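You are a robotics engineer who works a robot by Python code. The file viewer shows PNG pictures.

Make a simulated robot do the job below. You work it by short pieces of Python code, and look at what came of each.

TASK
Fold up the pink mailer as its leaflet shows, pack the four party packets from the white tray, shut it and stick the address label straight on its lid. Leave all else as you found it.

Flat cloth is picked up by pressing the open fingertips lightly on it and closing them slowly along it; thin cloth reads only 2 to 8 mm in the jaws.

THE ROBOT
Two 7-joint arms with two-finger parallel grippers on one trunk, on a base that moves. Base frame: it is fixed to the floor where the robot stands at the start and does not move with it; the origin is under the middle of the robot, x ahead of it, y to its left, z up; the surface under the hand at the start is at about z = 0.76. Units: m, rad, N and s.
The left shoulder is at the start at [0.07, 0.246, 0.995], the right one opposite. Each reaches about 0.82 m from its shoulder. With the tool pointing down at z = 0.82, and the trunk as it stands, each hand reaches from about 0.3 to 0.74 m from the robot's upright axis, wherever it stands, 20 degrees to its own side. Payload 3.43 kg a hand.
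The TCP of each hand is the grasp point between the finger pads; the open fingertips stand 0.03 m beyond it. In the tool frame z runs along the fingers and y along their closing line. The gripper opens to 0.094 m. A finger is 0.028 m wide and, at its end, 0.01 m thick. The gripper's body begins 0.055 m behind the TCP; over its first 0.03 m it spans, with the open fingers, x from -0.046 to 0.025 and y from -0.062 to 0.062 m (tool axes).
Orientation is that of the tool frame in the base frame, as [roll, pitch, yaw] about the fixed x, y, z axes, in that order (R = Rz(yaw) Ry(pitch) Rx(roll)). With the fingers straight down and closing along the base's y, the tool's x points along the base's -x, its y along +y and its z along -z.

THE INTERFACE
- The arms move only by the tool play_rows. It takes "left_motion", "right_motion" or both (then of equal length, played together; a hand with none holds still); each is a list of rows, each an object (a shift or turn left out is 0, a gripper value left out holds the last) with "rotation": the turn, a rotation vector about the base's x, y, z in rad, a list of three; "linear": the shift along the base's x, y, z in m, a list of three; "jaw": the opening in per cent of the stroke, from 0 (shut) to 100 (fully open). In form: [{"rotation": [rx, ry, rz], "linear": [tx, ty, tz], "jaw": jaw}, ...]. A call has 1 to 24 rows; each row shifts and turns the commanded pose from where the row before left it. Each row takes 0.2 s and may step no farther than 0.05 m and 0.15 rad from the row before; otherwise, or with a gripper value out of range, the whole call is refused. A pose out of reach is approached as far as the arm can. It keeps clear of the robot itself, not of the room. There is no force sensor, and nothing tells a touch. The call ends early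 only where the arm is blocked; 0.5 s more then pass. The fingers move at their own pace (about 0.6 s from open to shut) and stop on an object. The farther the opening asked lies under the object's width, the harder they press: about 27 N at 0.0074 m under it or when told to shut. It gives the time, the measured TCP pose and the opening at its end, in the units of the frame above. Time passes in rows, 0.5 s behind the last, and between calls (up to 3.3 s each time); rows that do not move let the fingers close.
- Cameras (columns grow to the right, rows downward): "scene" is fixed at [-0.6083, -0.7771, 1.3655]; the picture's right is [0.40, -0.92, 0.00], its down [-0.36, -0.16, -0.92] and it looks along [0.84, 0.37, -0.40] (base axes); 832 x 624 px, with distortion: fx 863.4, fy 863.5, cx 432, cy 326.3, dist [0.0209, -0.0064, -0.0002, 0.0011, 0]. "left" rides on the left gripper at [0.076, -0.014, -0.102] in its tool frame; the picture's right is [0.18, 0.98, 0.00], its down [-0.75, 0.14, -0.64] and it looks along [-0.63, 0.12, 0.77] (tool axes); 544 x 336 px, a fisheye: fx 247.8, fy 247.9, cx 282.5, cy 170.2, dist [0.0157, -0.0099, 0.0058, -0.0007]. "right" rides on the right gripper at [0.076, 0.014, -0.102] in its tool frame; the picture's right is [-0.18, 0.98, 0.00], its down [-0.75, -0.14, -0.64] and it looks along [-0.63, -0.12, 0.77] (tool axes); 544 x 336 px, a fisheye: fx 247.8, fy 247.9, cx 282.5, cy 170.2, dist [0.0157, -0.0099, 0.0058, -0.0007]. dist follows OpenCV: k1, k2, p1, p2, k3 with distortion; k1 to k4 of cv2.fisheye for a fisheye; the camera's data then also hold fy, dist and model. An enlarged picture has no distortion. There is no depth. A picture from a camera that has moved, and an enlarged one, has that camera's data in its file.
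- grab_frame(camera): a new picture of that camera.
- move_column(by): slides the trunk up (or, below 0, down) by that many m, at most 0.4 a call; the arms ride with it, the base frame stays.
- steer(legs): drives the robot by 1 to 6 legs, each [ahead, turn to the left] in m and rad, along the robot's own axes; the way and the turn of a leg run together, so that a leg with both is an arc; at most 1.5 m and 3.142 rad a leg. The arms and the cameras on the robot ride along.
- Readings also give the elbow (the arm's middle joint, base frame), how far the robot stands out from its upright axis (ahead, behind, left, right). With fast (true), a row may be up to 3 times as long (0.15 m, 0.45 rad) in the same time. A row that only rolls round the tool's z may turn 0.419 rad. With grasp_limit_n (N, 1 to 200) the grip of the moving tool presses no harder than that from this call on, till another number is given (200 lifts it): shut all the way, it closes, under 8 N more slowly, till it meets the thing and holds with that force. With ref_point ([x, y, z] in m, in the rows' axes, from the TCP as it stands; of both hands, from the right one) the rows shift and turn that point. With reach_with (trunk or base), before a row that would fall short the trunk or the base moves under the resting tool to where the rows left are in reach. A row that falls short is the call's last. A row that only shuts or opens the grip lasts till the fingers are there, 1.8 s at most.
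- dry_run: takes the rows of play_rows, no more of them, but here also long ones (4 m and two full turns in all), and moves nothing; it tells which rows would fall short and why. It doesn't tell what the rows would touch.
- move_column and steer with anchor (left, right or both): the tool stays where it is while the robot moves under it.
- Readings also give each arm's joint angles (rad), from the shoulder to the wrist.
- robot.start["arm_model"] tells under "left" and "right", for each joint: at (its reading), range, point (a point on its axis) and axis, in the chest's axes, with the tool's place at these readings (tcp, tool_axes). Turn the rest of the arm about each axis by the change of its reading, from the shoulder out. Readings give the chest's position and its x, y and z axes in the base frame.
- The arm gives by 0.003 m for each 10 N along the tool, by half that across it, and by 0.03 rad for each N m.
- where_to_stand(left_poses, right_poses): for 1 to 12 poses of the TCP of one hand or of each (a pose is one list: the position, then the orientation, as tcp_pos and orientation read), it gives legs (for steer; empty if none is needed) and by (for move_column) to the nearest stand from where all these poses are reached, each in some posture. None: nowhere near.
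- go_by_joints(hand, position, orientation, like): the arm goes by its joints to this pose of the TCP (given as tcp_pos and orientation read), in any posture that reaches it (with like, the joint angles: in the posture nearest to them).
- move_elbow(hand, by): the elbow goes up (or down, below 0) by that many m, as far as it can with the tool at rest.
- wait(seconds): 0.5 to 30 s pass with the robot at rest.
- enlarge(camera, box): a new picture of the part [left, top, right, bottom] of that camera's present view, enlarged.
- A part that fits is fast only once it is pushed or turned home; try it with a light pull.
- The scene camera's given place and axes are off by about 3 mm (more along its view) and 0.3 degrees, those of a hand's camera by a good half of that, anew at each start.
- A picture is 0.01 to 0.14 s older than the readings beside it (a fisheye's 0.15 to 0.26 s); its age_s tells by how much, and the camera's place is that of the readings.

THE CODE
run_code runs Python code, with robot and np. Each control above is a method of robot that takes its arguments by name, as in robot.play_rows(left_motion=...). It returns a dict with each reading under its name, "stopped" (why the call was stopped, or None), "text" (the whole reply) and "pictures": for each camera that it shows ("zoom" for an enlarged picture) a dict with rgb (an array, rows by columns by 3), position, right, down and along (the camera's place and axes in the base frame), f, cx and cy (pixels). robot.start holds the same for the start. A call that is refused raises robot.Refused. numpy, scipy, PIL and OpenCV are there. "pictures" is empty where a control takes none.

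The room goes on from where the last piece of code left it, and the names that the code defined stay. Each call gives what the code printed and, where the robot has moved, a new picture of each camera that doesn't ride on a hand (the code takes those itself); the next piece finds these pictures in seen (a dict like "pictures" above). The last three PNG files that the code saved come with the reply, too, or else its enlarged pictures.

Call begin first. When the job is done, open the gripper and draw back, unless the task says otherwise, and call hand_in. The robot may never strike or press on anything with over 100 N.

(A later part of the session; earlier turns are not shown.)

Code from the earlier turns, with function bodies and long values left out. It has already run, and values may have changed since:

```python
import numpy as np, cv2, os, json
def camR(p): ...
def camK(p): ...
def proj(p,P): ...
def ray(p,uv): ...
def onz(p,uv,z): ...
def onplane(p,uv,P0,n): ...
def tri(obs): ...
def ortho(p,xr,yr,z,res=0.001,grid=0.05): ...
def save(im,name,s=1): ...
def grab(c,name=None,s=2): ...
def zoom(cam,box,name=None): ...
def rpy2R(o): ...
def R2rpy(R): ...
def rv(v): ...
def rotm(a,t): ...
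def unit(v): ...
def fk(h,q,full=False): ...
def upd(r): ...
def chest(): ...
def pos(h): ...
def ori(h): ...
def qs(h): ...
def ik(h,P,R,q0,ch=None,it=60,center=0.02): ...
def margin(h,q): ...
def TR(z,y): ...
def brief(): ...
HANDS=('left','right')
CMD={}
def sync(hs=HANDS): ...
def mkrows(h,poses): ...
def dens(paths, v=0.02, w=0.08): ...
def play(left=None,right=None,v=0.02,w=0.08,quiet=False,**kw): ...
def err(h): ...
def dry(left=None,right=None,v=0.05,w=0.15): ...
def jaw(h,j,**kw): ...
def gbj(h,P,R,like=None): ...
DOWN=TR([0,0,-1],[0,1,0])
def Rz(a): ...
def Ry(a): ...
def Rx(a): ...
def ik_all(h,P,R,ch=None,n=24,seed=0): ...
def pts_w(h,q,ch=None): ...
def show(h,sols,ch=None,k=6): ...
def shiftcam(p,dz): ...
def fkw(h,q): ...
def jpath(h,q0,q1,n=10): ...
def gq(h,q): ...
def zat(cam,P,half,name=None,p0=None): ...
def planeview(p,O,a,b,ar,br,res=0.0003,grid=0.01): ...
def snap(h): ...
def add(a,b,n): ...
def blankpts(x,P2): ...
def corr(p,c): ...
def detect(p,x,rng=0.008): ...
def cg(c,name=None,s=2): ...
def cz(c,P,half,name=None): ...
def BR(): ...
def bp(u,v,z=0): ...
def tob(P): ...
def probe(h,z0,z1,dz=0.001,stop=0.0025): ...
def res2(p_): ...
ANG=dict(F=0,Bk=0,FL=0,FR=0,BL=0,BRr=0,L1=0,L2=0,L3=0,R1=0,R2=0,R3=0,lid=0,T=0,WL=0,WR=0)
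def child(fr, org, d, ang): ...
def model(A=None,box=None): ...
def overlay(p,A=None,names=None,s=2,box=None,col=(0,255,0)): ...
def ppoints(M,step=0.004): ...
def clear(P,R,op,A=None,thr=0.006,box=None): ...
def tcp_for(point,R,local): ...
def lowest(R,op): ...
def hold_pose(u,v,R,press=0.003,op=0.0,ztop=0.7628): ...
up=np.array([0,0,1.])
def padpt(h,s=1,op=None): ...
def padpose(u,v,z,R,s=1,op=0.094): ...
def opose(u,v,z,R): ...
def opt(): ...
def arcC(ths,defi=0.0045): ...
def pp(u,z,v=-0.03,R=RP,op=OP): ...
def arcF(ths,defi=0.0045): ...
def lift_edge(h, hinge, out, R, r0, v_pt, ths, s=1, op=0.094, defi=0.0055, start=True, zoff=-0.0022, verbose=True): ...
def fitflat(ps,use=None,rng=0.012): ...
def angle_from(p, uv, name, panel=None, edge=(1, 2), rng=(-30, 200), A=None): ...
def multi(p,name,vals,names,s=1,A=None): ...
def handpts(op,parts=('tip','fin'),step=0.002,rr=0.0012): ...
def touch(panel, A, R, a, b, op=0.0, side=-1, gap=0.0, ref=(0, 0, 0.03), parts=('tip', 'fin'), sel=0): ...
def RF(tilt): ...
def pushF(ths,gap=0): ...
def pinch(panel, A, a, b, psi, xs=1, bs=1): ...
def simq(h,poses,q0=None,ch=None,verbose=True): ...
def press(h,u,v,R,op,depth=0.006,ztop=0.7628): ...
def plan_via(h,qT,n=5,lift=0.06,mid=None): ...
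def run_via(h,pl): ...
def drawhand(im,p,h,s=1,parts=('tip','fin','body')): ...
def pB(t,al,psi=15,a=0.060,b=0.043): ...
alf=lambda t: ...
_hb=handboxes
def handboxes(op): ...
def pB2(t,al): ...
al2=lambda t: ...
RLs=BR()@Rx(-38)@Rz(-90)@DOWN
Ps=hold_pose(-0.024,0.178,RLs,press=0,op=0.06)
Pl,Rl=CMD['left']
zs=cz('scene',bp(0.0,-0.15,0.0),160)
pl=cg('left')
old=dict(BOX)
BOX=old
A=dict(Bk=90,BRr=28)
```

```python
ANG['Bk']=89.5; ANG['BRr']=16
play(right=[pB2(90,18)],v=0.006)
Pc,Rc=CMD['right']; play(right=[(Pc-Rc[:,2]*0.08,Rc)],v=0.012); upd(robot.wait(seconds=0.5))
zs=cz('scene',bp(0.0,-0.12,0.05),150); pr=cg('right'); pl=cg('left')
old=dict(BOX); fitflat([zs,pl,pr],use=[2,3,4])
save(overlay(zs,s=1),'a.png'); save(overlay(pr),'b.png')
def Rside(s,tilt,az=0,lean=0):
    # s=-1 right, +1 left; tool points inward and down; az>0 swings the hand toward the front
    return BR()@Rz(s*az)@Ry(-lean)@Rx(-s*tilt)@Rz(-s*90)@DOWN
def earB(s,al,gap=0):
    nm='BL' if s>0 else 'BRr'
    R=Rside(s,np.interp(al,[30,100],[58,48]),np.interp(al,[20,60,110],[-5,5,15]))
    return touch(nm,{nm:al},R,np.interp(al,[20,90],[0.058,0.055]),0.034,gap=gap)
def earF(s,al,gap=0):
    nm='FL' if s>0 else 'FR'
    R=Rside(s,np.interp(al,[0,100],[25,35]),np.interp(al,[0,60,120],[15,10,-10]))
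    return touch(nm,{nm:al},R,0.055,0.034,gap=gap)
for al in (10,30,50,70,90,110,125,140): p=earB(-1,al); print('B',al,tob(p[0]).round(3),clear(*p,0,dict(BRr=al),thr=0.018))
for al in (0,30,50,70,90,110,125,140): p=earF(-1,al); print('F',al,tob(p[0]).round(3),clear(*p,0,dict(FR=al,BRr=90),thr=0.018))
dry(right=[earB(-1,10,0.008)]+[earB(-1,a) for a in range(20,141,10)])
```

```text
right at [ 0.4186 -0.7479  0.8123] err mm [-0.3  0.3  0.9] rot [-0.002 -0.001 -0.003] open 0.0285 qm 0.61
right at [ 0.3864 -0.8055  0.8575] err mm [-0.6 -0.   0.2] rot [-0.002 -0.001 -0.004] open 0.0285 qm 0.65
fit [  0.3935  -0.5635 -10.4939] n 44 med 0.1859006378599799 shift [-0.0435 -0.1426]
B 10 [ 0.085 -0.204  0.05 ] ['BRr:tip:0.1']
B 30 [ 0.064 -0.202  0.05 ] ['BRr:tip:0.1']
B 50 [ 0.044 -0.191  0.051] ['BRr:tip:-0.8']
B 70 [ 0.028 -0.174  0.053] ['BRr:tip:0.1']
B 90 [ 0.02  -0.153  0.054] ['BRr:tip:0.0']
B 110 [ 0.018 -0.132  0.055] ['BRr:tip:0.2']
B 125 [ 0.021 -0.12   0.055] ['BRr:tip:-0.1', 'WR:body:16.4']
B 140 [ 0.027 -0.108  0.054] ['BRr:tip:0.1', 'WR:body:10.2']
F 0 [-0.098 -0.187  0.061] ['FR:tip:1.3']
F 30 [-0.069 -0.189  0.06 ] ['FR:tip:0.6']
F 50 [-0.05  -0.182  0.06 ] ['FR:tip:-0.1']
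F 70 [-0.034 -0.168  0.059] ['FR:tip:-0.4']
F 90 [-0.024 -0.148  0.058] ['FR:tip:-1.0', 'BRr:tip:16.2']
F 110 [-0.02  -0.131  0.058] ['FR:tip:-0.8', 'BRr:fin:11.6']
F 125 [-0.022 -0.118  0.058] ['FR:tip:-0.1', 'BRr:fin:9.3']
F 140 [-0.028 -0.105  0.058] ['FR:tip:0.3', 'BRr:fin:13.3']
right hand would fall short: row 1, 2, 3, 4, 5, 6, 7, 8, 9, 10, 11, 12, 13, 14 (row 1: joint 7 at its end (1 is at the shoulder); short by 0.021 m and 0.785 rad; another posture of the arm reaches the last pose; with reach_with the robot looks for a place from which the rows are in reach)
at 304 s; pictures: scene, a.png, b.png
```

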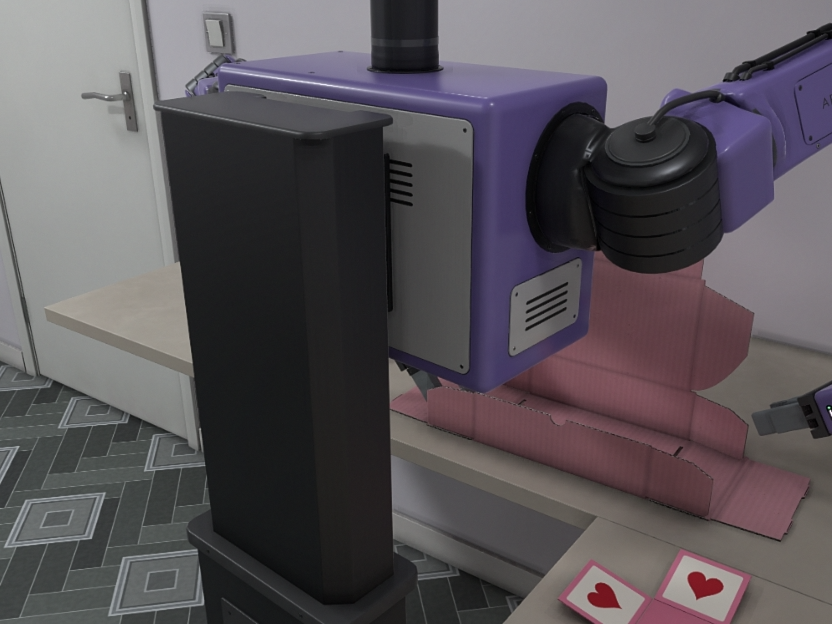

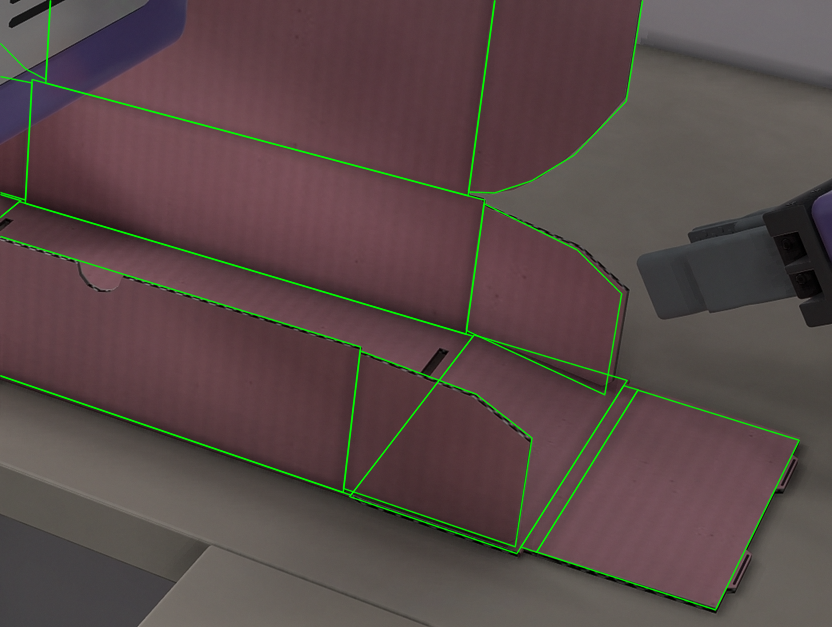

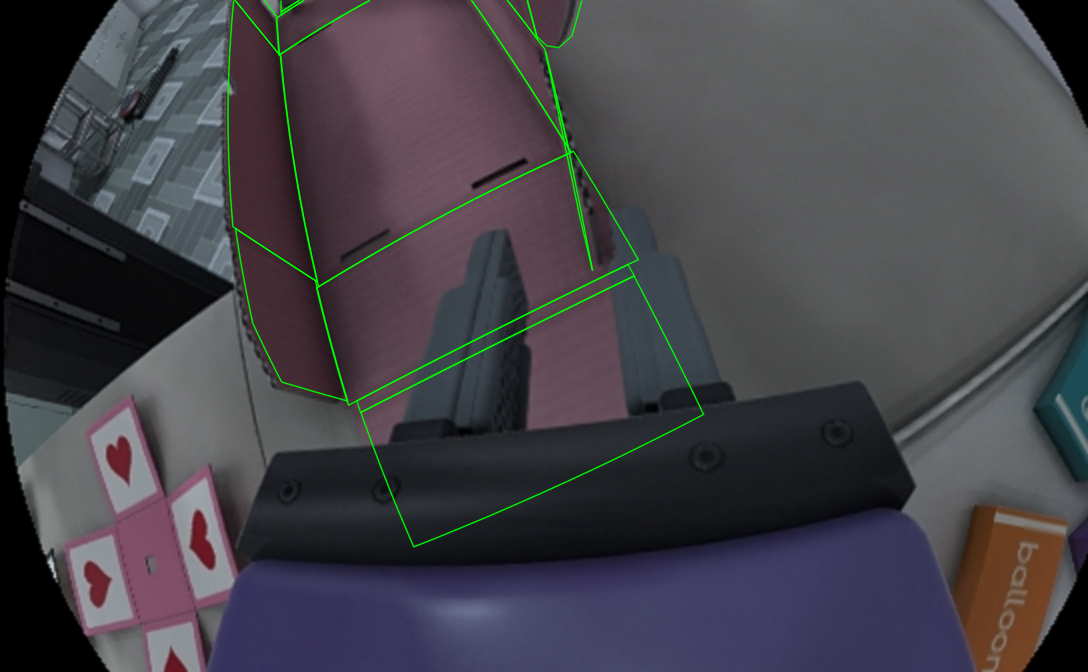

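```python
ANG['BRr']=11
def Rside(s,tilt,az=0,lean=0,cam=1):
    return BR()@Rz(s*az)@Ry(-lean)@Rx(-s*tilt)@Rz(s*cam*90)@DOWN
print(Rside(-1,58),ori('right'))
for al in (0,10,30,50,70,90,110,125,140): p=earB(-1,al); print('B',al,tob(p[0]).round(3),clear(*p,0,dict(BRr=al),thr=0.018))
for al in (0,30,50,70,90,110,125,140): p=earF(-1,al); print('F',al,tob(p[0]).round(3),clear(*p,0,dict(FR=al,BRr=90),thr=0.018))
dry(right=[earB(-1,5,0.008)]+[earB(-1,a) for a in range(20,141,10)])
p=earF(-1,0,0.01)
dry(right=[(p[0]+up*0.08,p[1]),p]+[earF(-1,a) for a in range(10,141,10)])
```

```text
[[ 0.0965  0.9833  0.1545]
 [ 0.5211 -0.1821  0.8339]
 [ 0.848   0.     -0.5299]] [[ 0.2803  0.8714  0.4026]
 [ 0.5013 -0.4906  0.7128]
 [ 0.8186  0.0021 -0.5743]]
B 0 [ 0.095 -0.203  0.05 ] ['BRr:tip:-0.1']
B 10 [ 0.085 -0.204  0.05 ] ['BRr:tip:0.1']
B 30 [ 0.064 -0.202  0.05 ] ['BRr:tip:0.1']
B 50 [ 0.044 -0.191  0.051] ['BRr:tip:-0.8']
B 70 [ 0.028 -0.174  0.053] ['BRr:tip:0.1']
B 90 [ 0.02  -0.153  0.054] ['BRr:tip:0.0']
B 110 [ 0.018 -0.132  0.055] ['BRr:tip:0.2']
B 125 [ 0.021 -0.12   0.055] ['BRr:tip:-0.1', 'WR:body:16.4']
B 140 [ 0.027 -0.108  0.054] ['BRr:tip:0.1', 'WR:body:10.2']
F 0 [-0.098 -0.187  0.061] ['FR:tip:1.3']
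F 30 [-0.069 -0.189  0.06 ] ['FR:tip:0.6']
F 50 [-0.05  -0.182  0.06 ] ['FR:tip:-0.1']
F 70 [-0.034 -0.168  0.059] ['FR:tip:-0.4']
F 90 [-0.024 -0.148  0.058] ['FR:tip:-1.0', 'BRr:tip:16.2']
F 110 [-0.02  -0.131  0.058] ['FR:tip:-0.8', 'BRr:fin:11.6']
F 125 [-0.022 -0.118  0.058] ['FR:tip:-0.1', 'BRr:fin:9.3']
F 140 [-0.028 -0.105  0.058] ['FR:tip:0.3', 'BRr:fin:13.3']
every row is in reach
right hand would fall short: row 1, 2 (row 1: joint 4 at its end (1 is at the shoulder); short by 0.024 m and 0.087 rad; another posture of the arm reaches the last pose; with reach_with the robot looks for a place from which the rows are in reach)
at 304 s; pictures: scene
```

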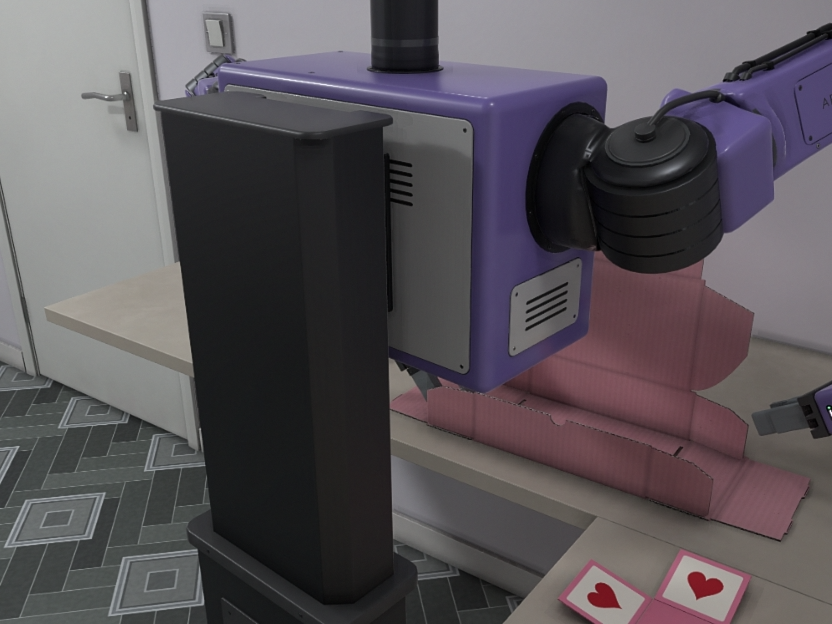

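```python
p=earB(-1,5,0.006)
play(right=[(p[0]-p[1][:,2]*0.06,p[1],0),p],v=0.012)
play(right=[earB(-1,a) for a in range(12,71,6)],v=0.008)
save(overlay(cz('scene',bp(0.03,-0.12,0.05),110),dict(BRr=66),s=1),'a.png')
play(right=[earB(-1,a) for a in list(range(72,136,6))+[135,135]],v=0.008)
save(multi(cg('right'),'BRr',[120,130,140],['BRr','Bk'],s=2),'b.png')
play(right=[earB(-1,a) for a in (125,110,95,80,70)],v=0.008); upd(robot.wait(seconds=0.5))
save(multi(cg('right'),'BRr',[80,90,100],['BRr','base'],s=2),'c.png')
```

```text
right at [ 0.4511 -0.7828  0.8113] err mm [ 0.4 -1.   0.1] rot [ 0.003 -0.001  0.002] open 0.0001 qm 0.6
right at [ 0.3917 -0.7467  0.8144] err mm [ 0.1 -2.5  0.5] rot [ 0.001  0.003 -0.003] open 0.0001 qm 0.56
right at [ 0.3973 -0.6802  0.817 ] err mm [-0.5 -2.2  1.1] rot [ 0.001  0.001 -0.002] open 0.0001 qm 0.46
right at [ 0.3892 -0.7405  0.8157] err mm [-0.6 -0.5  1.5] rot [ 0.003  0.003 -0.003] open 0.0001 qm 0.55
at 316 s; pictures: scene, a.png, b.png, c.png
```

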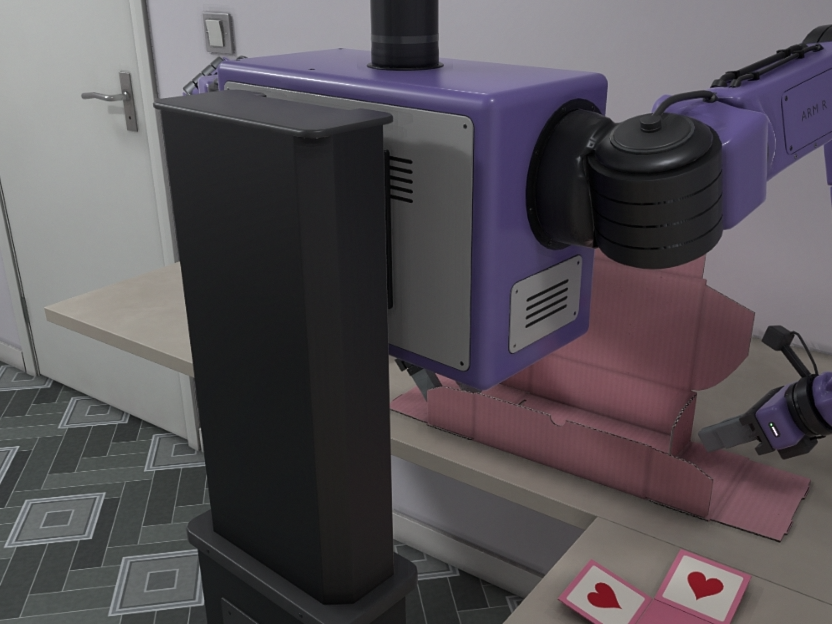

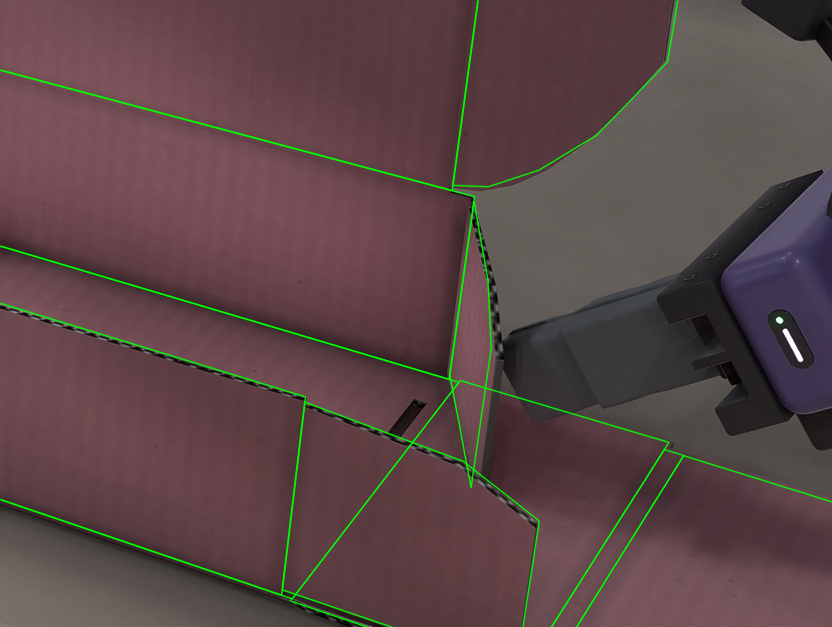

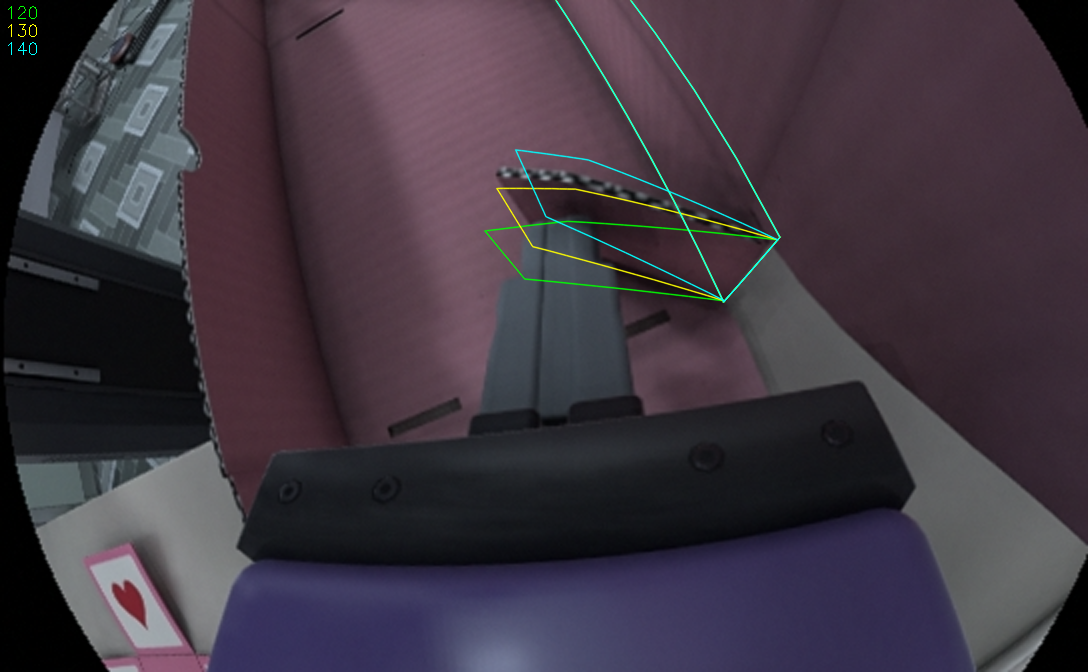

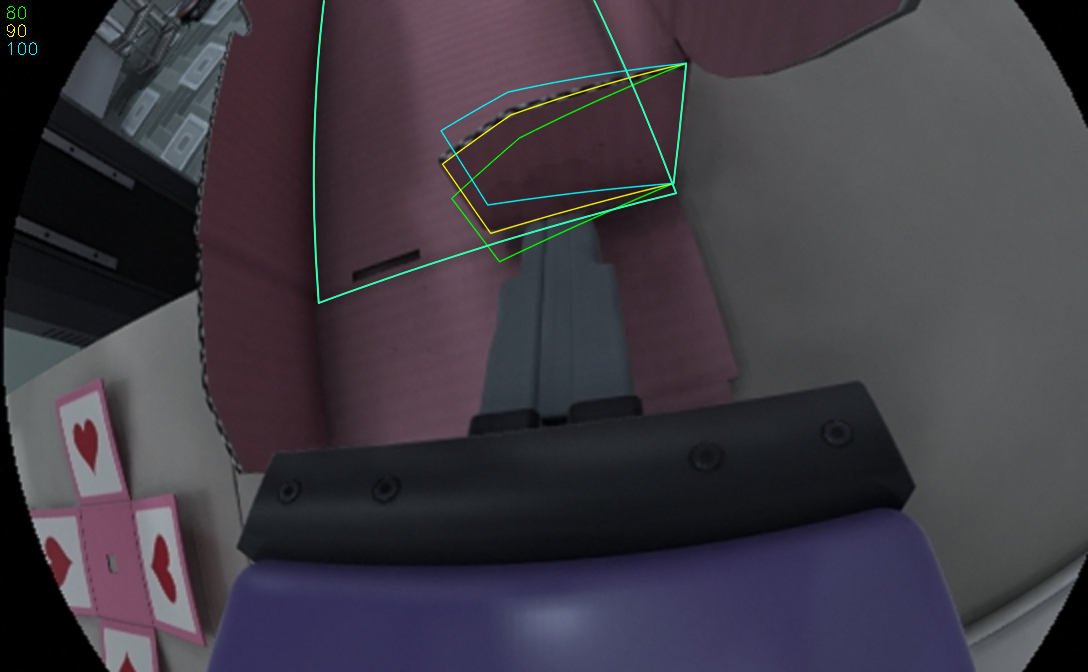

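```python
ANG['BRr']=91
def earF(s,al,gap=0):
    nm='FL' if s>0 else 'FR'
    R=Rside(s,np.interp(al,[30,100],[52,45]),np.interp(al,[20,60,110],[0,-4,-12]))
    return touch(nm,{nm:al},R,np.interp(al,[20,90],[0.058,0.054]),0.034,gap=gap)
for al in (0,30,50,70,90,110,125,135): p=earF(-1,al); print('F',al,tob(p[0]).round(3),clear(*p,0,dict(FR=al),thr=0.018))
p=earF(-1,0,0.007); Pc,Rc=CMD['right']
app=[(Pc-Rc[:,2]*0.08,Rc),(p[0]-p[1][:,2]*0.065,p[1]),p]
for s_ in np.linspace(0,1,6): print(clear(app[0][0]*(1-s_)+app[1][0]*s_,p[1],0,thr=0.02),end='')
r=dry(right=app+[earF(-1,a) for a in range(10,141,10)])
if 'every row' in r['text']:
    play(right=app,v=0.015)
    play(right=[earF(-1,a) for a in list(range(0,136,6))+[135,135]],v=0.008)
    save(multi(cg('right'),'FR',[120,130,140],['FR','F'],s=2),'b.png')
    play(right=[earF(-1,a) for a in (125,110,95,80,70)],v=0.008); upd(robot.wait(seconds=0.5))
    save(multi(cg('right'),'FR',[80,90,100],['FR','base'],s=2),'c.png')
```

```text
F 0 [-0.095 -0.201  0.053] ['FR:fin:3.0']
F 30 [-0.062 -0.2    0.052] ['FR:tip:-0.4']
F 50 [-0.044 -0.19   0.053] ['FR:tip:0.1']
F 70 [-0.029 -0.173  0.054] ['FR:tip:0.1']
F 90 [-0.022 -0.152  0.054] ['FR:tip:0.2']
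F 110 [-0.02  -0.133  0.055] ['FR:tip:0.1', 'BRr:fin:11.7']
F 125 [-0.022 -0.12   0.055] ['FR:tip:0.1', 'BRr:fin:10.3']
F 135 [-0.026 -0.112  0.055] ['FR:tip:0.5', 'BRr:fin:12.1']
[][][][][][]every row is in reach
right at [ 0.2562 -0.7427  0.8148] err mm [ 0.  -0.1  0.7] rot [ 0.    -0.001  0.003] open 0.0001 qm 0.46
right at [ 0.3463 -0.67    0.8179] err mm [-1.4 -0.7  1.7] rot [-0.001 -0.002  0.   ] open 0.0001 qm 0.31
right at [ 0.3321 -0.7296  0.8161] err mm [-1.  -1.3  1. ] rot [ 0.001 -0.001 -0.001] open 0.0001 qm 0.46
at 329 s; pictures: scene, b.png, c.png
```

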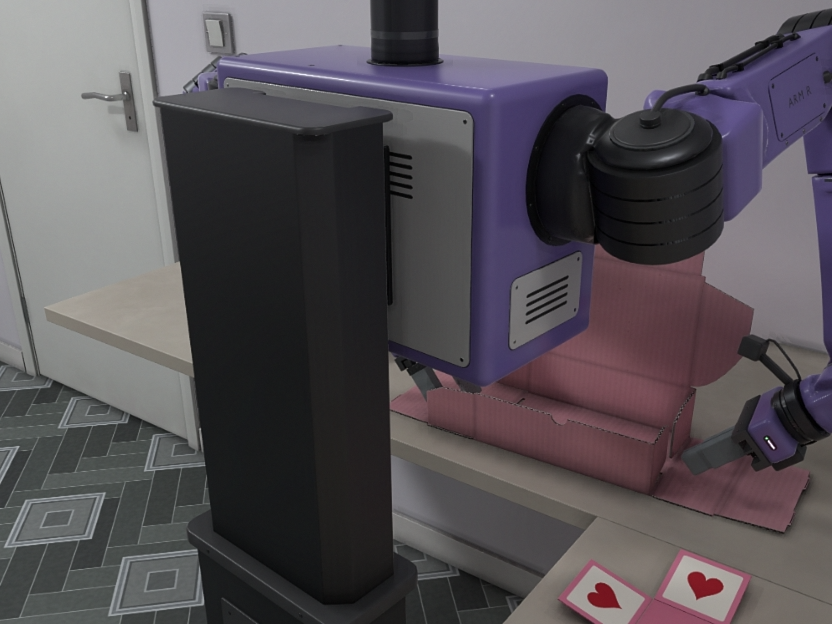

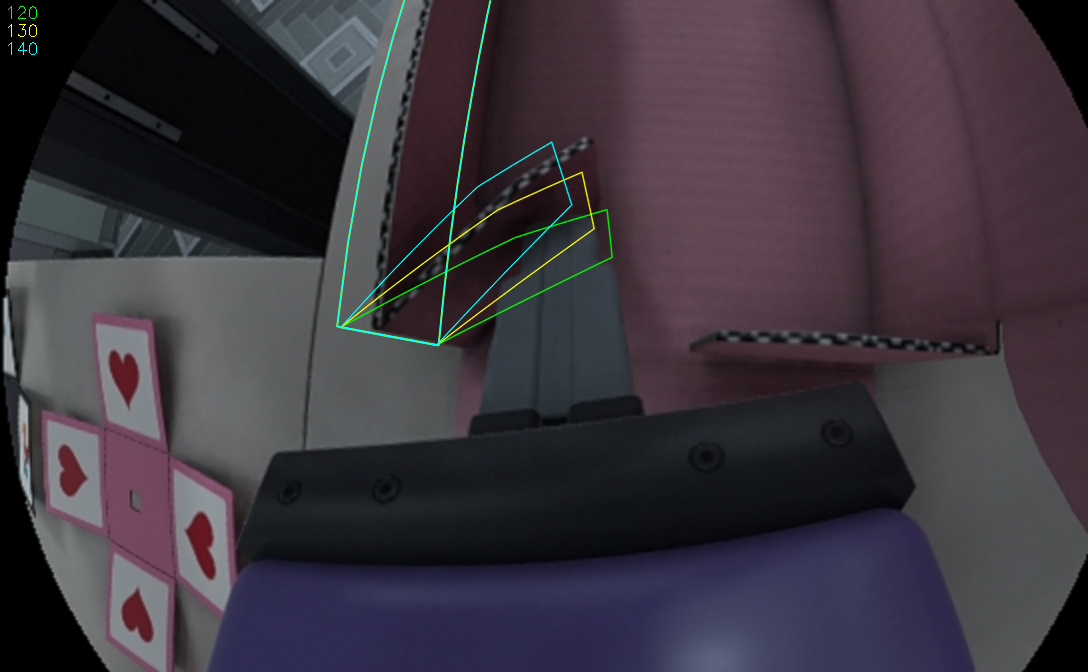

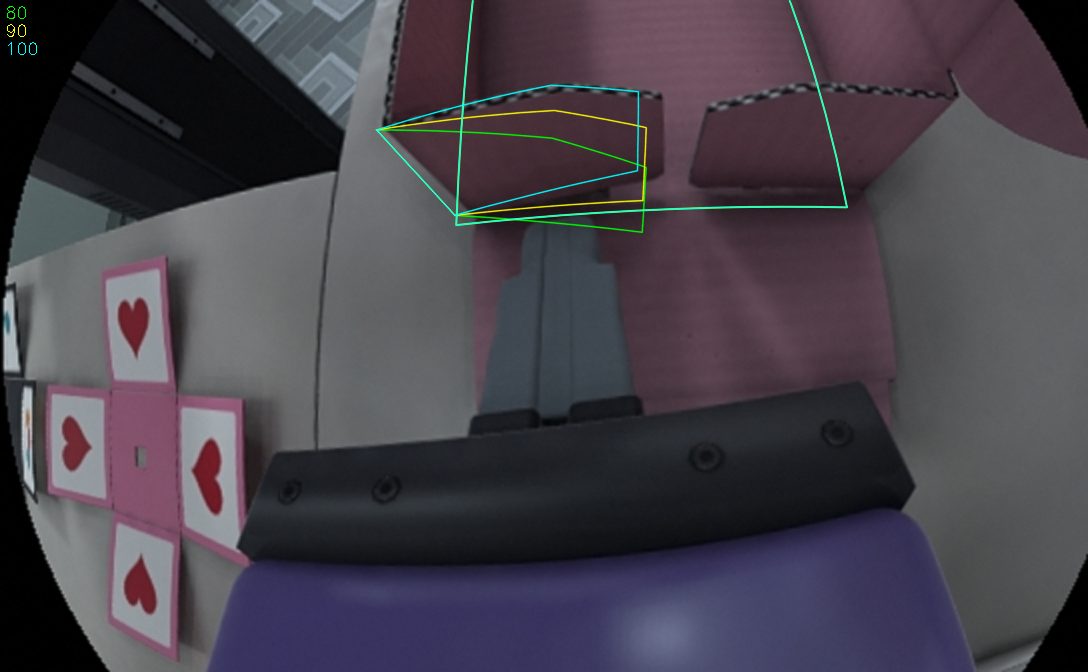

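```python
Pc,Rc=CMD['right']
play(right=[(Pc-Rc[:,2]*0.05+up*0.03,Rc),(bp(0,-0.21,0.13),Rside(-1,15))],v=0.015); upd(robot.wait(seconds=0.5))
zs=cz('scene',bp(0.0,-0.16,0.03),130); pr=cg('right'); pl=cg('left')
ANG['FR']=92
fitflat([zs,pl,pr],use=[2,3,4],rng=0.02)
save(overlay(zs,s=1),'a.png'); save(overlay(pr),'b.png'); save(overlay(pl),'c.png')
```

```text
right at [ 0.3557 -0.7703  0.8916] err mm [ 0.4 -0.3  0.2] rot [ 0.001  0.001 -0.003] open 0.0001 qm 0.18
fit [ 0.3994 -0.564  -8.8581] n 43 med 0.1993655674741064 shift [5.8547 0.5869]
at 333 s; pictures: scene, a.png, b.png, c.png
```

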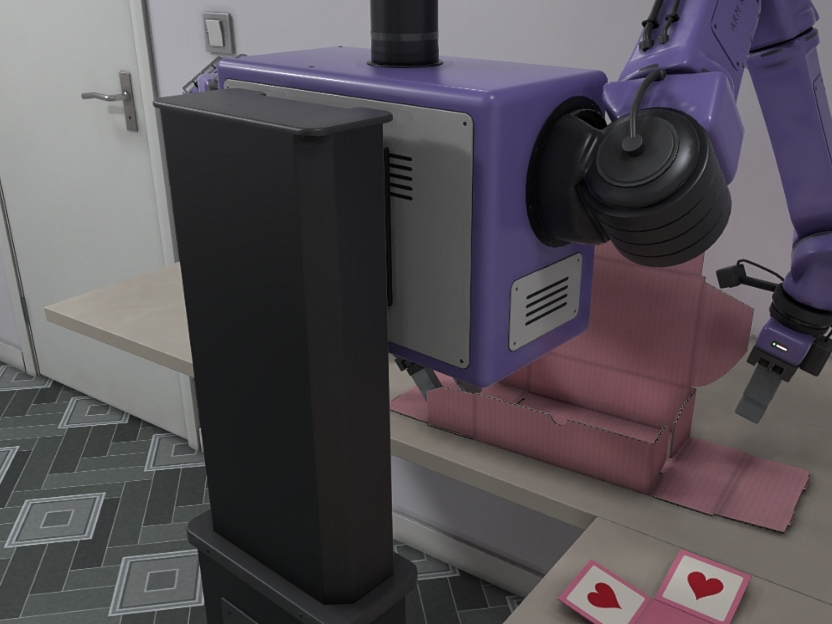

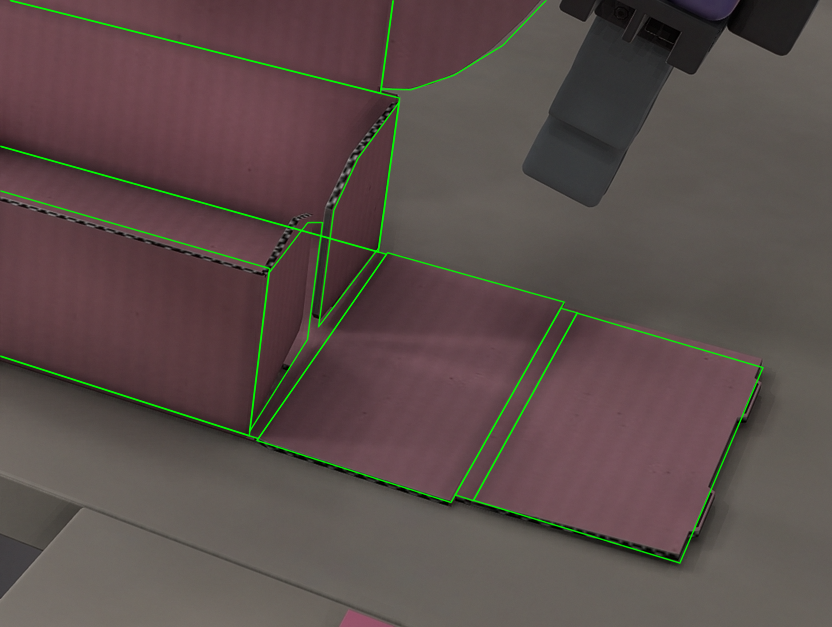

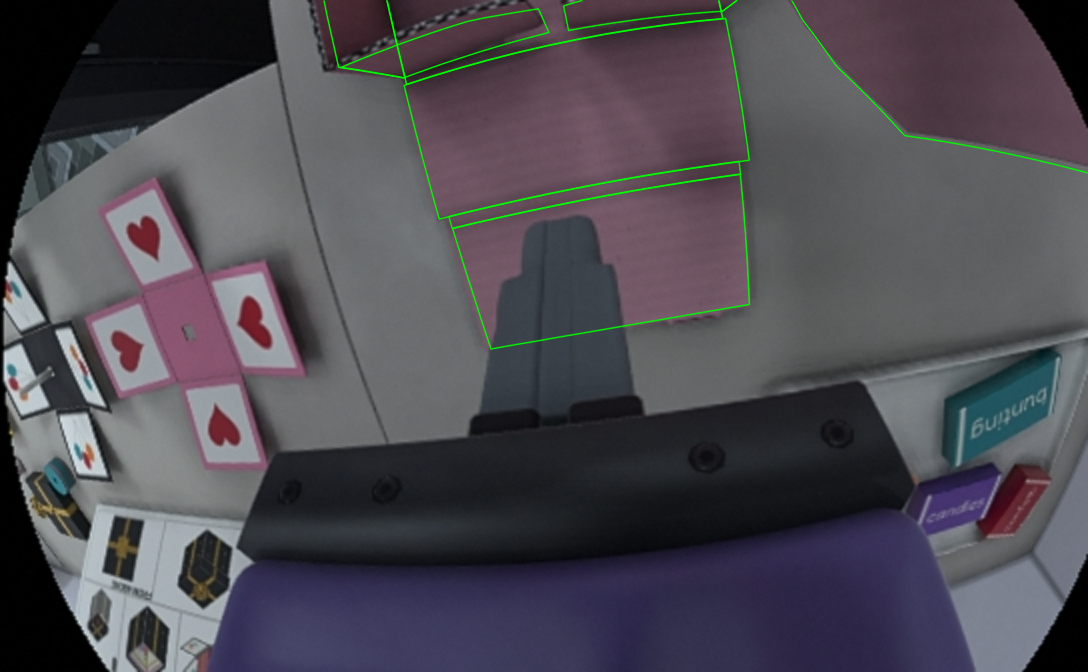

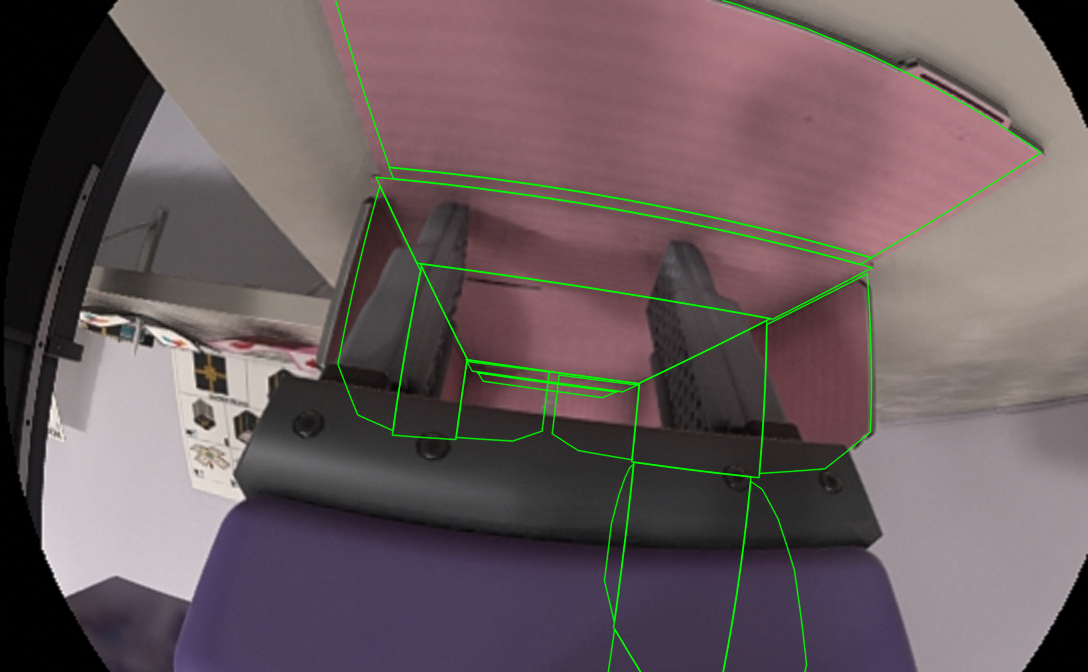

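```python
ANG['F']=88.5; ANG['FR']=95
RRh=Rside(-1,12)
Ph=hold_pose(-0.008,-0.06,RRh,press=0,op=0.08); print(clear(Ph,RRh,0.08,thr=0.025))
dry(right=[(bp(-0.008,-0.07,0.135),RRh),(Ph,RRh)])
play(right=[(bp(-0.008,-0.07,0.135),RRh,85),(Ph+up*0.03,RRh)],v=0.015)
press('right',-0.008,-0.06,RRh,0.08,depth=0.005)
Pl,Rl=CMD['left']
play(left=[(Pl+up*0.01,Rl),(Pl-Rl[:,2]*0.08+up*0.03,Rl)],v=0.015); upd(robot.wait(seconds=0.5))
zs=cz('scene',bp(0.0,-0.16,0.03),130); pr=cg('right'); pl=cg('left')
fitflat([zs,pl,pr],use=[2,3,4],rng=0.01)
save(overlay(pr),'b.png'); save(overlay(pl),'c.png'); brief()
```

```text
['base:tip:0.4', 'F:fin:15.0', 'FR:side:14.1', 'BRr:side:16.4', 'table:tip:2.8']
every row is in reach
right at [ 0.381  -0.6291  0.8242] err mm [-0.3 -0.9 -0.9] rot [-0.001  0.003 -0.003] open 0.0801 qm 0.29
right press err [-0.4 -1.1  5.7] z vs nominal 0.7
left at [ 0.4171 -0.3161  0.8836] err mm [-0.4  1.6  0.5] rot [ 0.     0.005 -0.004] open 0.0598 qm 0.07
fit [ 0.4006 -0.5625 -8.6018] n 39 med 0.23207626750789254 shift [0.9334 1.6699]
left [ 0.4173 -0.3161  0.8837] z [-0.12 -0.6  -0.79] y [ 0.98 -0.2  -0.  ] open 0.0598 q [ 2.06  1.71  0.46  2.44 -1.34 -0.87 -0.68] elb [0.3  0.07 1.16]
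right [ 0.381  -0.6293  0.7958] z [ 0.03  0.2  -0.98] y [ 0.99 -0.16 -0.  ] open 0.0795 q [ 2.08 -0.08  0.26  2.07  0.94 -0.02  0.69] elb [ 0.33 -0.73  1.31]
t 341.3 base [0.0784, -0.4197, -0.307] chest [0.0783, -0.4174, 1.1921] stopped None
at 341 s; pictures: scene, b.png, c.png
```

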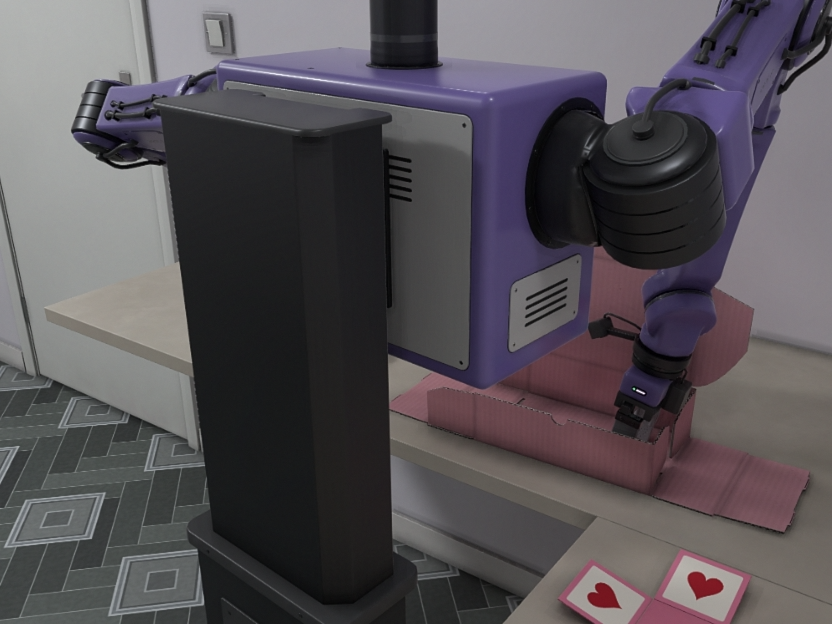

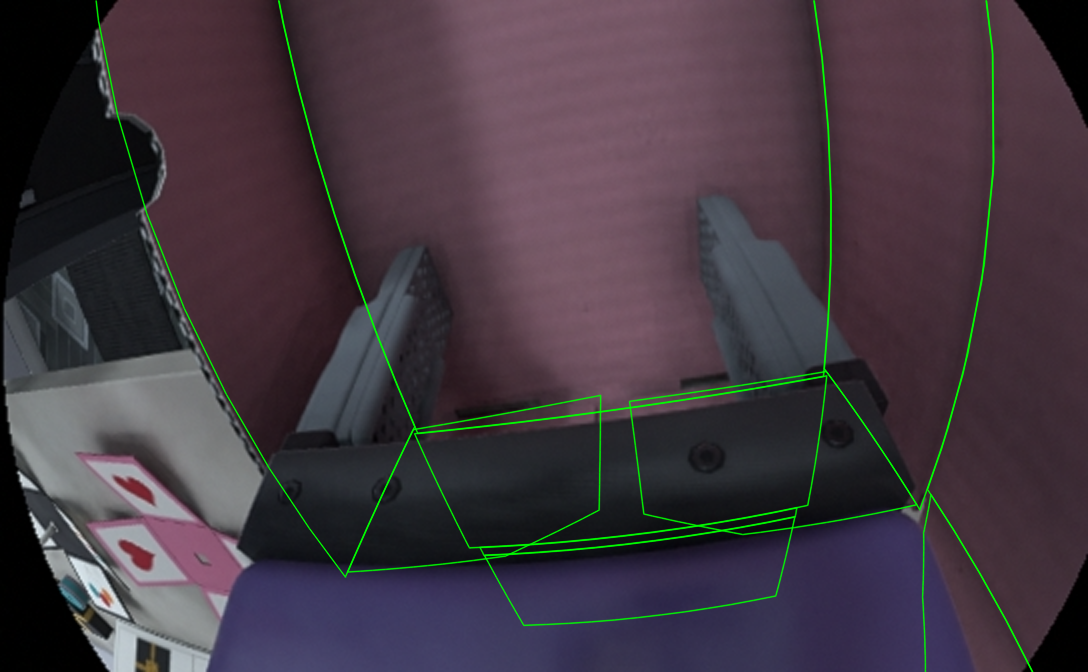

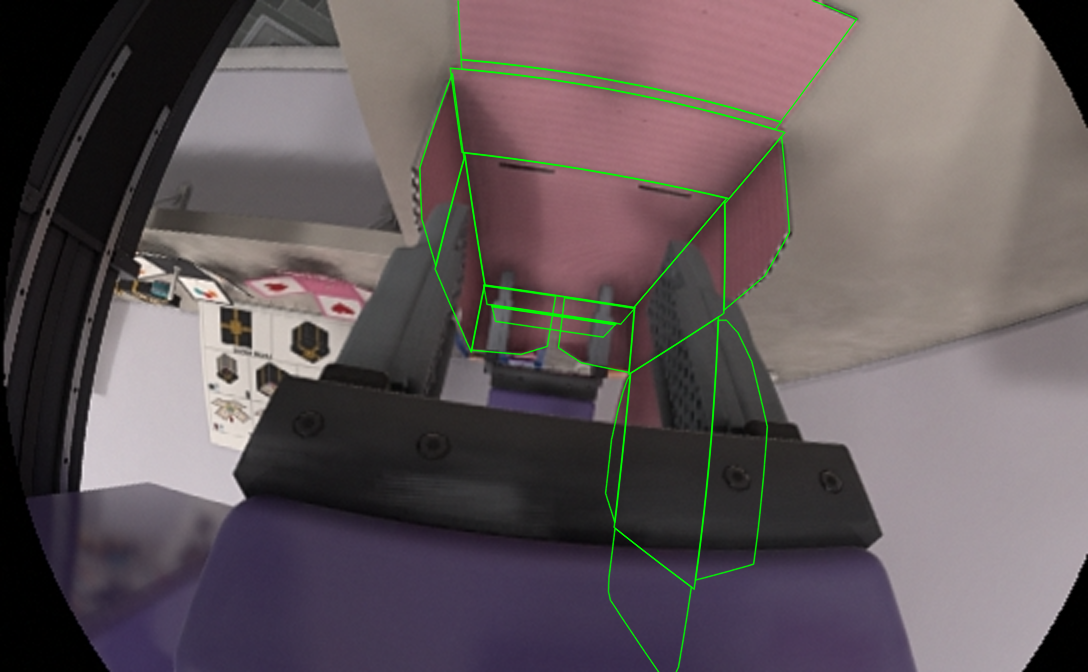

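```python
src9=r'''
def quadpts(a,b,c,step=0.008):
    a,b,c=map(np.array,(a,b,c)); n=int(np.linalg.norm(b-a)/step)+2; m=int(np.linalg.norm(c-a)/step)+2
    S,T=np.meshgrid(np.linspace(0,1,n),np.linspace(0,1,m)); return a+S.reshape(-1,1)*(b-a)+T.reshape(-1,1)*(c-a)
def boxpts(c,hx,hy,z1,yaw,z0=0.76):
    R=Rz(yaw); C=[np.array([c[0],c[1],z0])+R@np.array([sx*hx,sy*hy,0]) for sx,sy in((-1,-1),(1,-1),(1,1),(-1,1))]; h=np.array([0,0,z1-z0])
    return np.vstack([quadpts(C[0]+h,C[1]+h,C[3]+h)]+[quadpts(C[i],C[(i+1)%4],C[i]+h) for i in range(4)])
_a=np.array([0.556,-0.221,0.765]); _t=np.array([0.686,-0.293,1.03])
OBS={'leaflet':np.vstack([quadpts(_a,[0.757,0.145,0.765],_t),quadpts(_a,[0.72,-0.312,0.765],[0.58,-0.18,0.765])]),
     'disp':boxpts((0.51,-0.078),0.062,0.064,0.835,-12),
     'wtray':boxpts((0.555,-1.04),0.16,0.11,0.80,-12),'btray':boxpts((0.26,-1.015),0.075,0.1,0.795,-8),
     'wall':quadpts([0.97,-0.1,0.76],[0.735,-1.26,0.76],[0.97,-0.1,1.4],0.02),'wall2':quadpts([0.735,-1.26,0.76],[-0.1,-1.09,0.76],[0.735,-1.26,1.4],0.02)}
def segdist(pts,a,b):
    d=b-a; t=np.clip((pts-a)@d/(d@d),0,1); return np.linalg.norm(pts-a-t[:,None]*d,axis=1).min()
def room(P,R,op,thr=0.02,h=None,q=None,ch=None,A=None):
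    out=[]
    for n,pts in OBS.items():
        L=(pts-np.array(P))@R; best=(9,None)
        for nm,x,y,z in handboxes(op):
            lo=np.array([x[0],y[0],z[0]]); hi=np.array([x[1],y[1],z[1]]); d=np.maximum(lo-L,L-hi)
            dd=np.where((d<0).all(1),d.max(1),np.linalg.norm(np.maximum(d,0),axis=1)).min()
            if dd<best[0]: best=(dd,nm)
        if best[0]<thr: out.append(f'{n}:{best[1]}:{best[0]*1000:.0f}')
    if q is not None:
        J=pts_w(h,q,ch); al=dict(OBS); al['mailer']=np.vstack(list(ppoints(model(A),0.01).values()))
        for n,pts in al.items():
            d=min(segdist(pts,J[3],J[4])-0.06,segdist(pts,J[4],J[5])-0.05,segdist(pts,J[1],J[3])-0.06)
            if d<thr: out.append(f'{n}:arm:{d*1000:.0f}')
        if J[3][2]-0.07<0.8: out.append('elbow low')
    return out
def chof(dx=0,dth=0,z=None,dy=0):
    cp,cR=chest(); p=cp+cR[:,0]*dx+cR[:,1]*dy
    if z is not None: p[2]=z
    return (p,Rz(dth)@cR)
def check(h,ps,As=None,op=0,ch=None,q0=None,thr=0.012,skip=()):
    q=qs(h) if q0 is None else q0
    for i,p in enumerate(ps):
        A=As[i] if As else None; q,e=ik(h,p[0],p[1],q,ch)
        print(i,A,tob(p[0]).round(3),'q',q.round(2),'m',round(margin(h,q),2),'FAIL' if e>1e-3 else '',[c for c in clear(p[0],p[1],op,A,thr=thr) if c.split(':')[0] not in skip],room(p[0],p[1],op,0.025,h,q,ch,A))
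    return q
'''
open('h9.py','w').write(src9); exec(src9)
def earB(s,al,gap=0,cam=1,t=(58,48)):
    nm='BL' if s>0 else 'BRr'
    R=Rside(s,np.interp(al,[30,100],t),np.interp(al,[20,60,110],[-3,5,15]),cam=cam)
    return touch(nm,{nm:al},R,np.interp(al,[20,90],[0.058,0.055]),0.034,gap=gap)
def earF(s,al,gap=0,cam=1,t=(52,45)):
    nm='FL' if s>0 else 'FR'
    R=Rside(s,np.interp(al,[30,100],t),np.interp(al,[20,60,110],[0,-4,-12]),cam=cam)
    return touch(nm,{nm:al},R,np.interp(al,[20,90],[0.058,0.054]),0.034,gap=gap)
als=[0,30,60,90,135]
for ch in (chof(0,0,1.25),chof(-0.06,0,1.2)):
    print('--',ch[0])
    check('left',[earB(1,a,0,-1,(38,38)) for a in als],[dict(BL=a) for a in als],ch=ch,skip=('BL',))
    check('left',[earF(1,a,0,-1,(38,38)) for a in als],[dict(FL=a,BL=90) for a in als],ch=ch,skip=('FL',))
```

```text
-- [ 0.0783 -0.4174  1.25  ]
0 {'BL': 0} [0.097 0.196 0.057] q [ 1.4   0.96  0.91  1.79 -0.89 -0.42 -1.16] m 0.73  [] ['leaflet:cam:7']
1 {'BL': 30} [0.065 0.196 0.058] q [ 1.48  0.97  0.77  1.91 -1.04 -0.27 -1.05] m 0.61  [] []
2 {'BL': 60} [0.037 0.18  0.058] q [ 1.74  0.67  0.36  2.02 -1.18  0.2  -0.83] m 0.49  [] []
3 {'BL': 90} [0.021 0.151 0.058] q [ 1.78  0.4   0.27  2.08 -0.94  0.51 -0.93] m 0.43  [] []
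4 {'BL': 135} [0.025 0.109 0.058] q [ 1.76  0.23  0.33  2.05 -0.74  0.6  -0.95] m 0.46  ['WL:body:10.4'] []
0 {'FL': 0, 'BL': 90} [-0.098  0.196  0.057] q [ 1.06  1.24  0.93  2.3  -2.62 -0.36  0.23] m 0.22  [] []
1 {'FL': 30, 'BL': 90} [-0.065  0.196  0.058] q [ 1.25  1.18  0.82  2.24 -2.41 -0.3   0.08] m 0.28  [] []
2 {'FL': 60, 'BL': 90} [-0.038  0.179  0.059] q [ 1.4   1.04  0.72  2.17 -2.23 -0.24 -0.01] m 0.35  [] []
3 {'FL': 90, 'BL': 90} [-0.023  0.151  0.059] q [ 1.51  0.84  0.65  2.09 -2.1  -0.17 -0.06] m 0.42  [] []
4 {'FL': 135, 'BL': 90} [-0.027  0.11   0.059] q [ 1.46  0.72  0.74  2.05 -2.07 -0.22 -0.01] m 0.46  [] []
-- [ 0.0211 -0.3993  1.2   ]
0 {'BL': 0} [0.097 0.196 0.057] q [ 1.54  0.91  0.93  1.7  -0.7  -0.58 -1.15] m 0.82  [] ['leaflet:cam:7']
1 {'BL': 30} [0.065 0.196 0.058] q [ 1.61  0.95  0.83  1.84 -0.82 -0.46 -1.06] m 0.68  [] []
2 {'BL': 60} [0.037 0.18  0.058] q [ 1.76  0.85  0.6   1.97 -1.03 -0.17 -0.82] m 0.54  [] []
3 {'BL': 90} [0.021 0.151 0.058] q [ 1.93  0.48  0.34  2.04 -1.05  0.25 -0.64] m 0.47  [] []
4 {'BL': 135} [0.025 0.109 0.058] q [ 1.94  0.25  0.34  2.01 -0.86  0.39 -0.64] m 0.5  ['WL:body:10.4'] []
0 {'FL': 0, 'BL': 90} [-0.098  0.196  0.057] q [ 1.55  1.19  0.68  2.33 -2.15 -0.35  0.  ] m 0.18  [] []
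1 {'FL': 30, 'BL': 90} [-0.065  0.196  0.058] q [ 1.71  1.07  0.56  2.25 -1.9  -0.25 -0.19] m 0.27  [] []
2 {'FL': 60, 'BL': 90} [-0.038  0.179  0.059] q [ 1.8   0.88  0.51  2.15 -1.44 -0.14 -0.58] m 0.36  [] []
3 {'FL': 90, 'BL': 90} [-0.023  0.151  0.059] q [ 1.67  0.85  0.7   2.06 -1.22 -0.29 -0.75] m 0.45  [] []
4 {'FL': 135, 'BL': 90} [-0.027  0.11   0.059] q [ 1.66  0.7   0.74  2.01 -1.23 -0.27 -0.69] m 0.5  [] []
at 341 s; pictures: none, as the robot has not moved
```

```python
keep=dict(CMD)
r=upd(robot.move_column(by=0.055,anchor='both')); print(r['stopped']); 
for h in HANDS: err(h)
def earBL(al,gap=0):
    R=Rside(1,np.interp(al,[0,40,100],[32,38,40]),np.interp(al,[0,60,110],[6,10,20]),cam=-1)
    return touch('BL',{'BL':al},R,np.interp(al,[20,90],[0.056,0.055]),0.034,gap=gap)
als=[0,10,20,30,60,90,120,135]
check('left',[earBL(a) for a in als],[dict(BL=a) for a in als],skip=('BL',),thr=0.02)
p=earBL(0,0.006); app=[(p[0]-p[1][:,2]*0.075,p[1]),p]
check('left',app,thr=0.02)
sync(['left'])
dry(left=app+[earBL(a) for a in range(10,141,10)]); brief()
```

```text
None
left at [ 0.4196 -0.3183  0.8841] err mm [ 2.1 -0.6  1. ] rot [-0.     0.004 -0.003] open 0.0598 qm 0.21
right at [ 0.381  -0.6293  0.7958] err mm [-0.3 -1.1  5.7] rot [-0.004  0.001 -0.004] open 0.0795 qm 0.39
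0 {'BL': 0} [0.097 0.191 0.059] q [ 1.67  0.8   0.59  1.88 -1.32 -0.18 -0.54] m 0.64  ['WL:side:6.6'] []
1 {'BL': 10} [0.084 0.194 0.059] q [ 1.7   0.79  0.53  1.92 -1.4  -0.09 -0.5 ] m 0.6  ['WL:side:12.1'] []
2 {'BL': 20} [0.073 0.194 0.059] q [ 1.77  0.7   0.39  1.95 -1.4   0.09 -0.5 ] m 0.56  ['WL:side:15.9'] []
3 {'BL': 30} [0.063 0.193 0.058] q [ 1.78  0.65  0.33  1.98 -1.34  0.19 -0.59] m 0.54  ['WL:side:18.2'] []
4 {'BL': 60} [0.036 0.179 0.058] q [ 1.79  0.53  0.25  2.05 -1.16  0.42 -0.78] m 0.47  ['WL:side:17.8'] []
5 {'BL': 90} [0.019 0.151 0.058] q [ 1.77  0.38  0.25  2.1  -0.92  0.63 -0.94] m 0.41  [] []
6 {'BL': 120} [0.019 0.121 0.057] q [ 1.74  0.27  0.3   2.09 -0.77  0.72 -0.98] m 0.42  ['WL:body:19.5'] []
7 {'BL': 135} [0.024 0.109 0.057] q [ 1.74  0.24  0.33  2.07 -0.73  0.71 -0.97] m 0.44  ['WL:body:14.7'] []
0 None [0.099 0.231 0.123] q [ 1.87  1.06  0.57  2.03 -1.18 -0.41 -0.65] m 0.48  [] []
1 None [0.103 0.191 0.059] q [ 1.65  0.8   0.61  1.86 -1.25 -0.2  -0.61] m 0.66  ['BL:fin:6.1', 'WL:side:6.1'] []
every row is in reach
left [ 0.4196 -0.3183  0.8841] z [-0.12 -0.6  -0.79] y [ 0.98 -0.2  -0.  ] open 0.0598 q [ 1.9   1.42  0.41  2.31 -1.38 -0.48 -0.83] elb [0.36 0.05 1.24]
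right [ 0.381  -0.6293  0.7958] z [ 0.03  0.2  -0.98] y [ 0.99 -0.16 -0.  ] open 0.0795 q [ 1.86 -0.01  0.27  1.93  0.89  0.08  0.59] elb [ 0.35 -0.75  1.31]
t 342.8 base [0.0784, -0.4197, -0.307] chest [0.0771, -0.4188, 1.249] stopped None
at 343 s; pictures: scene
```

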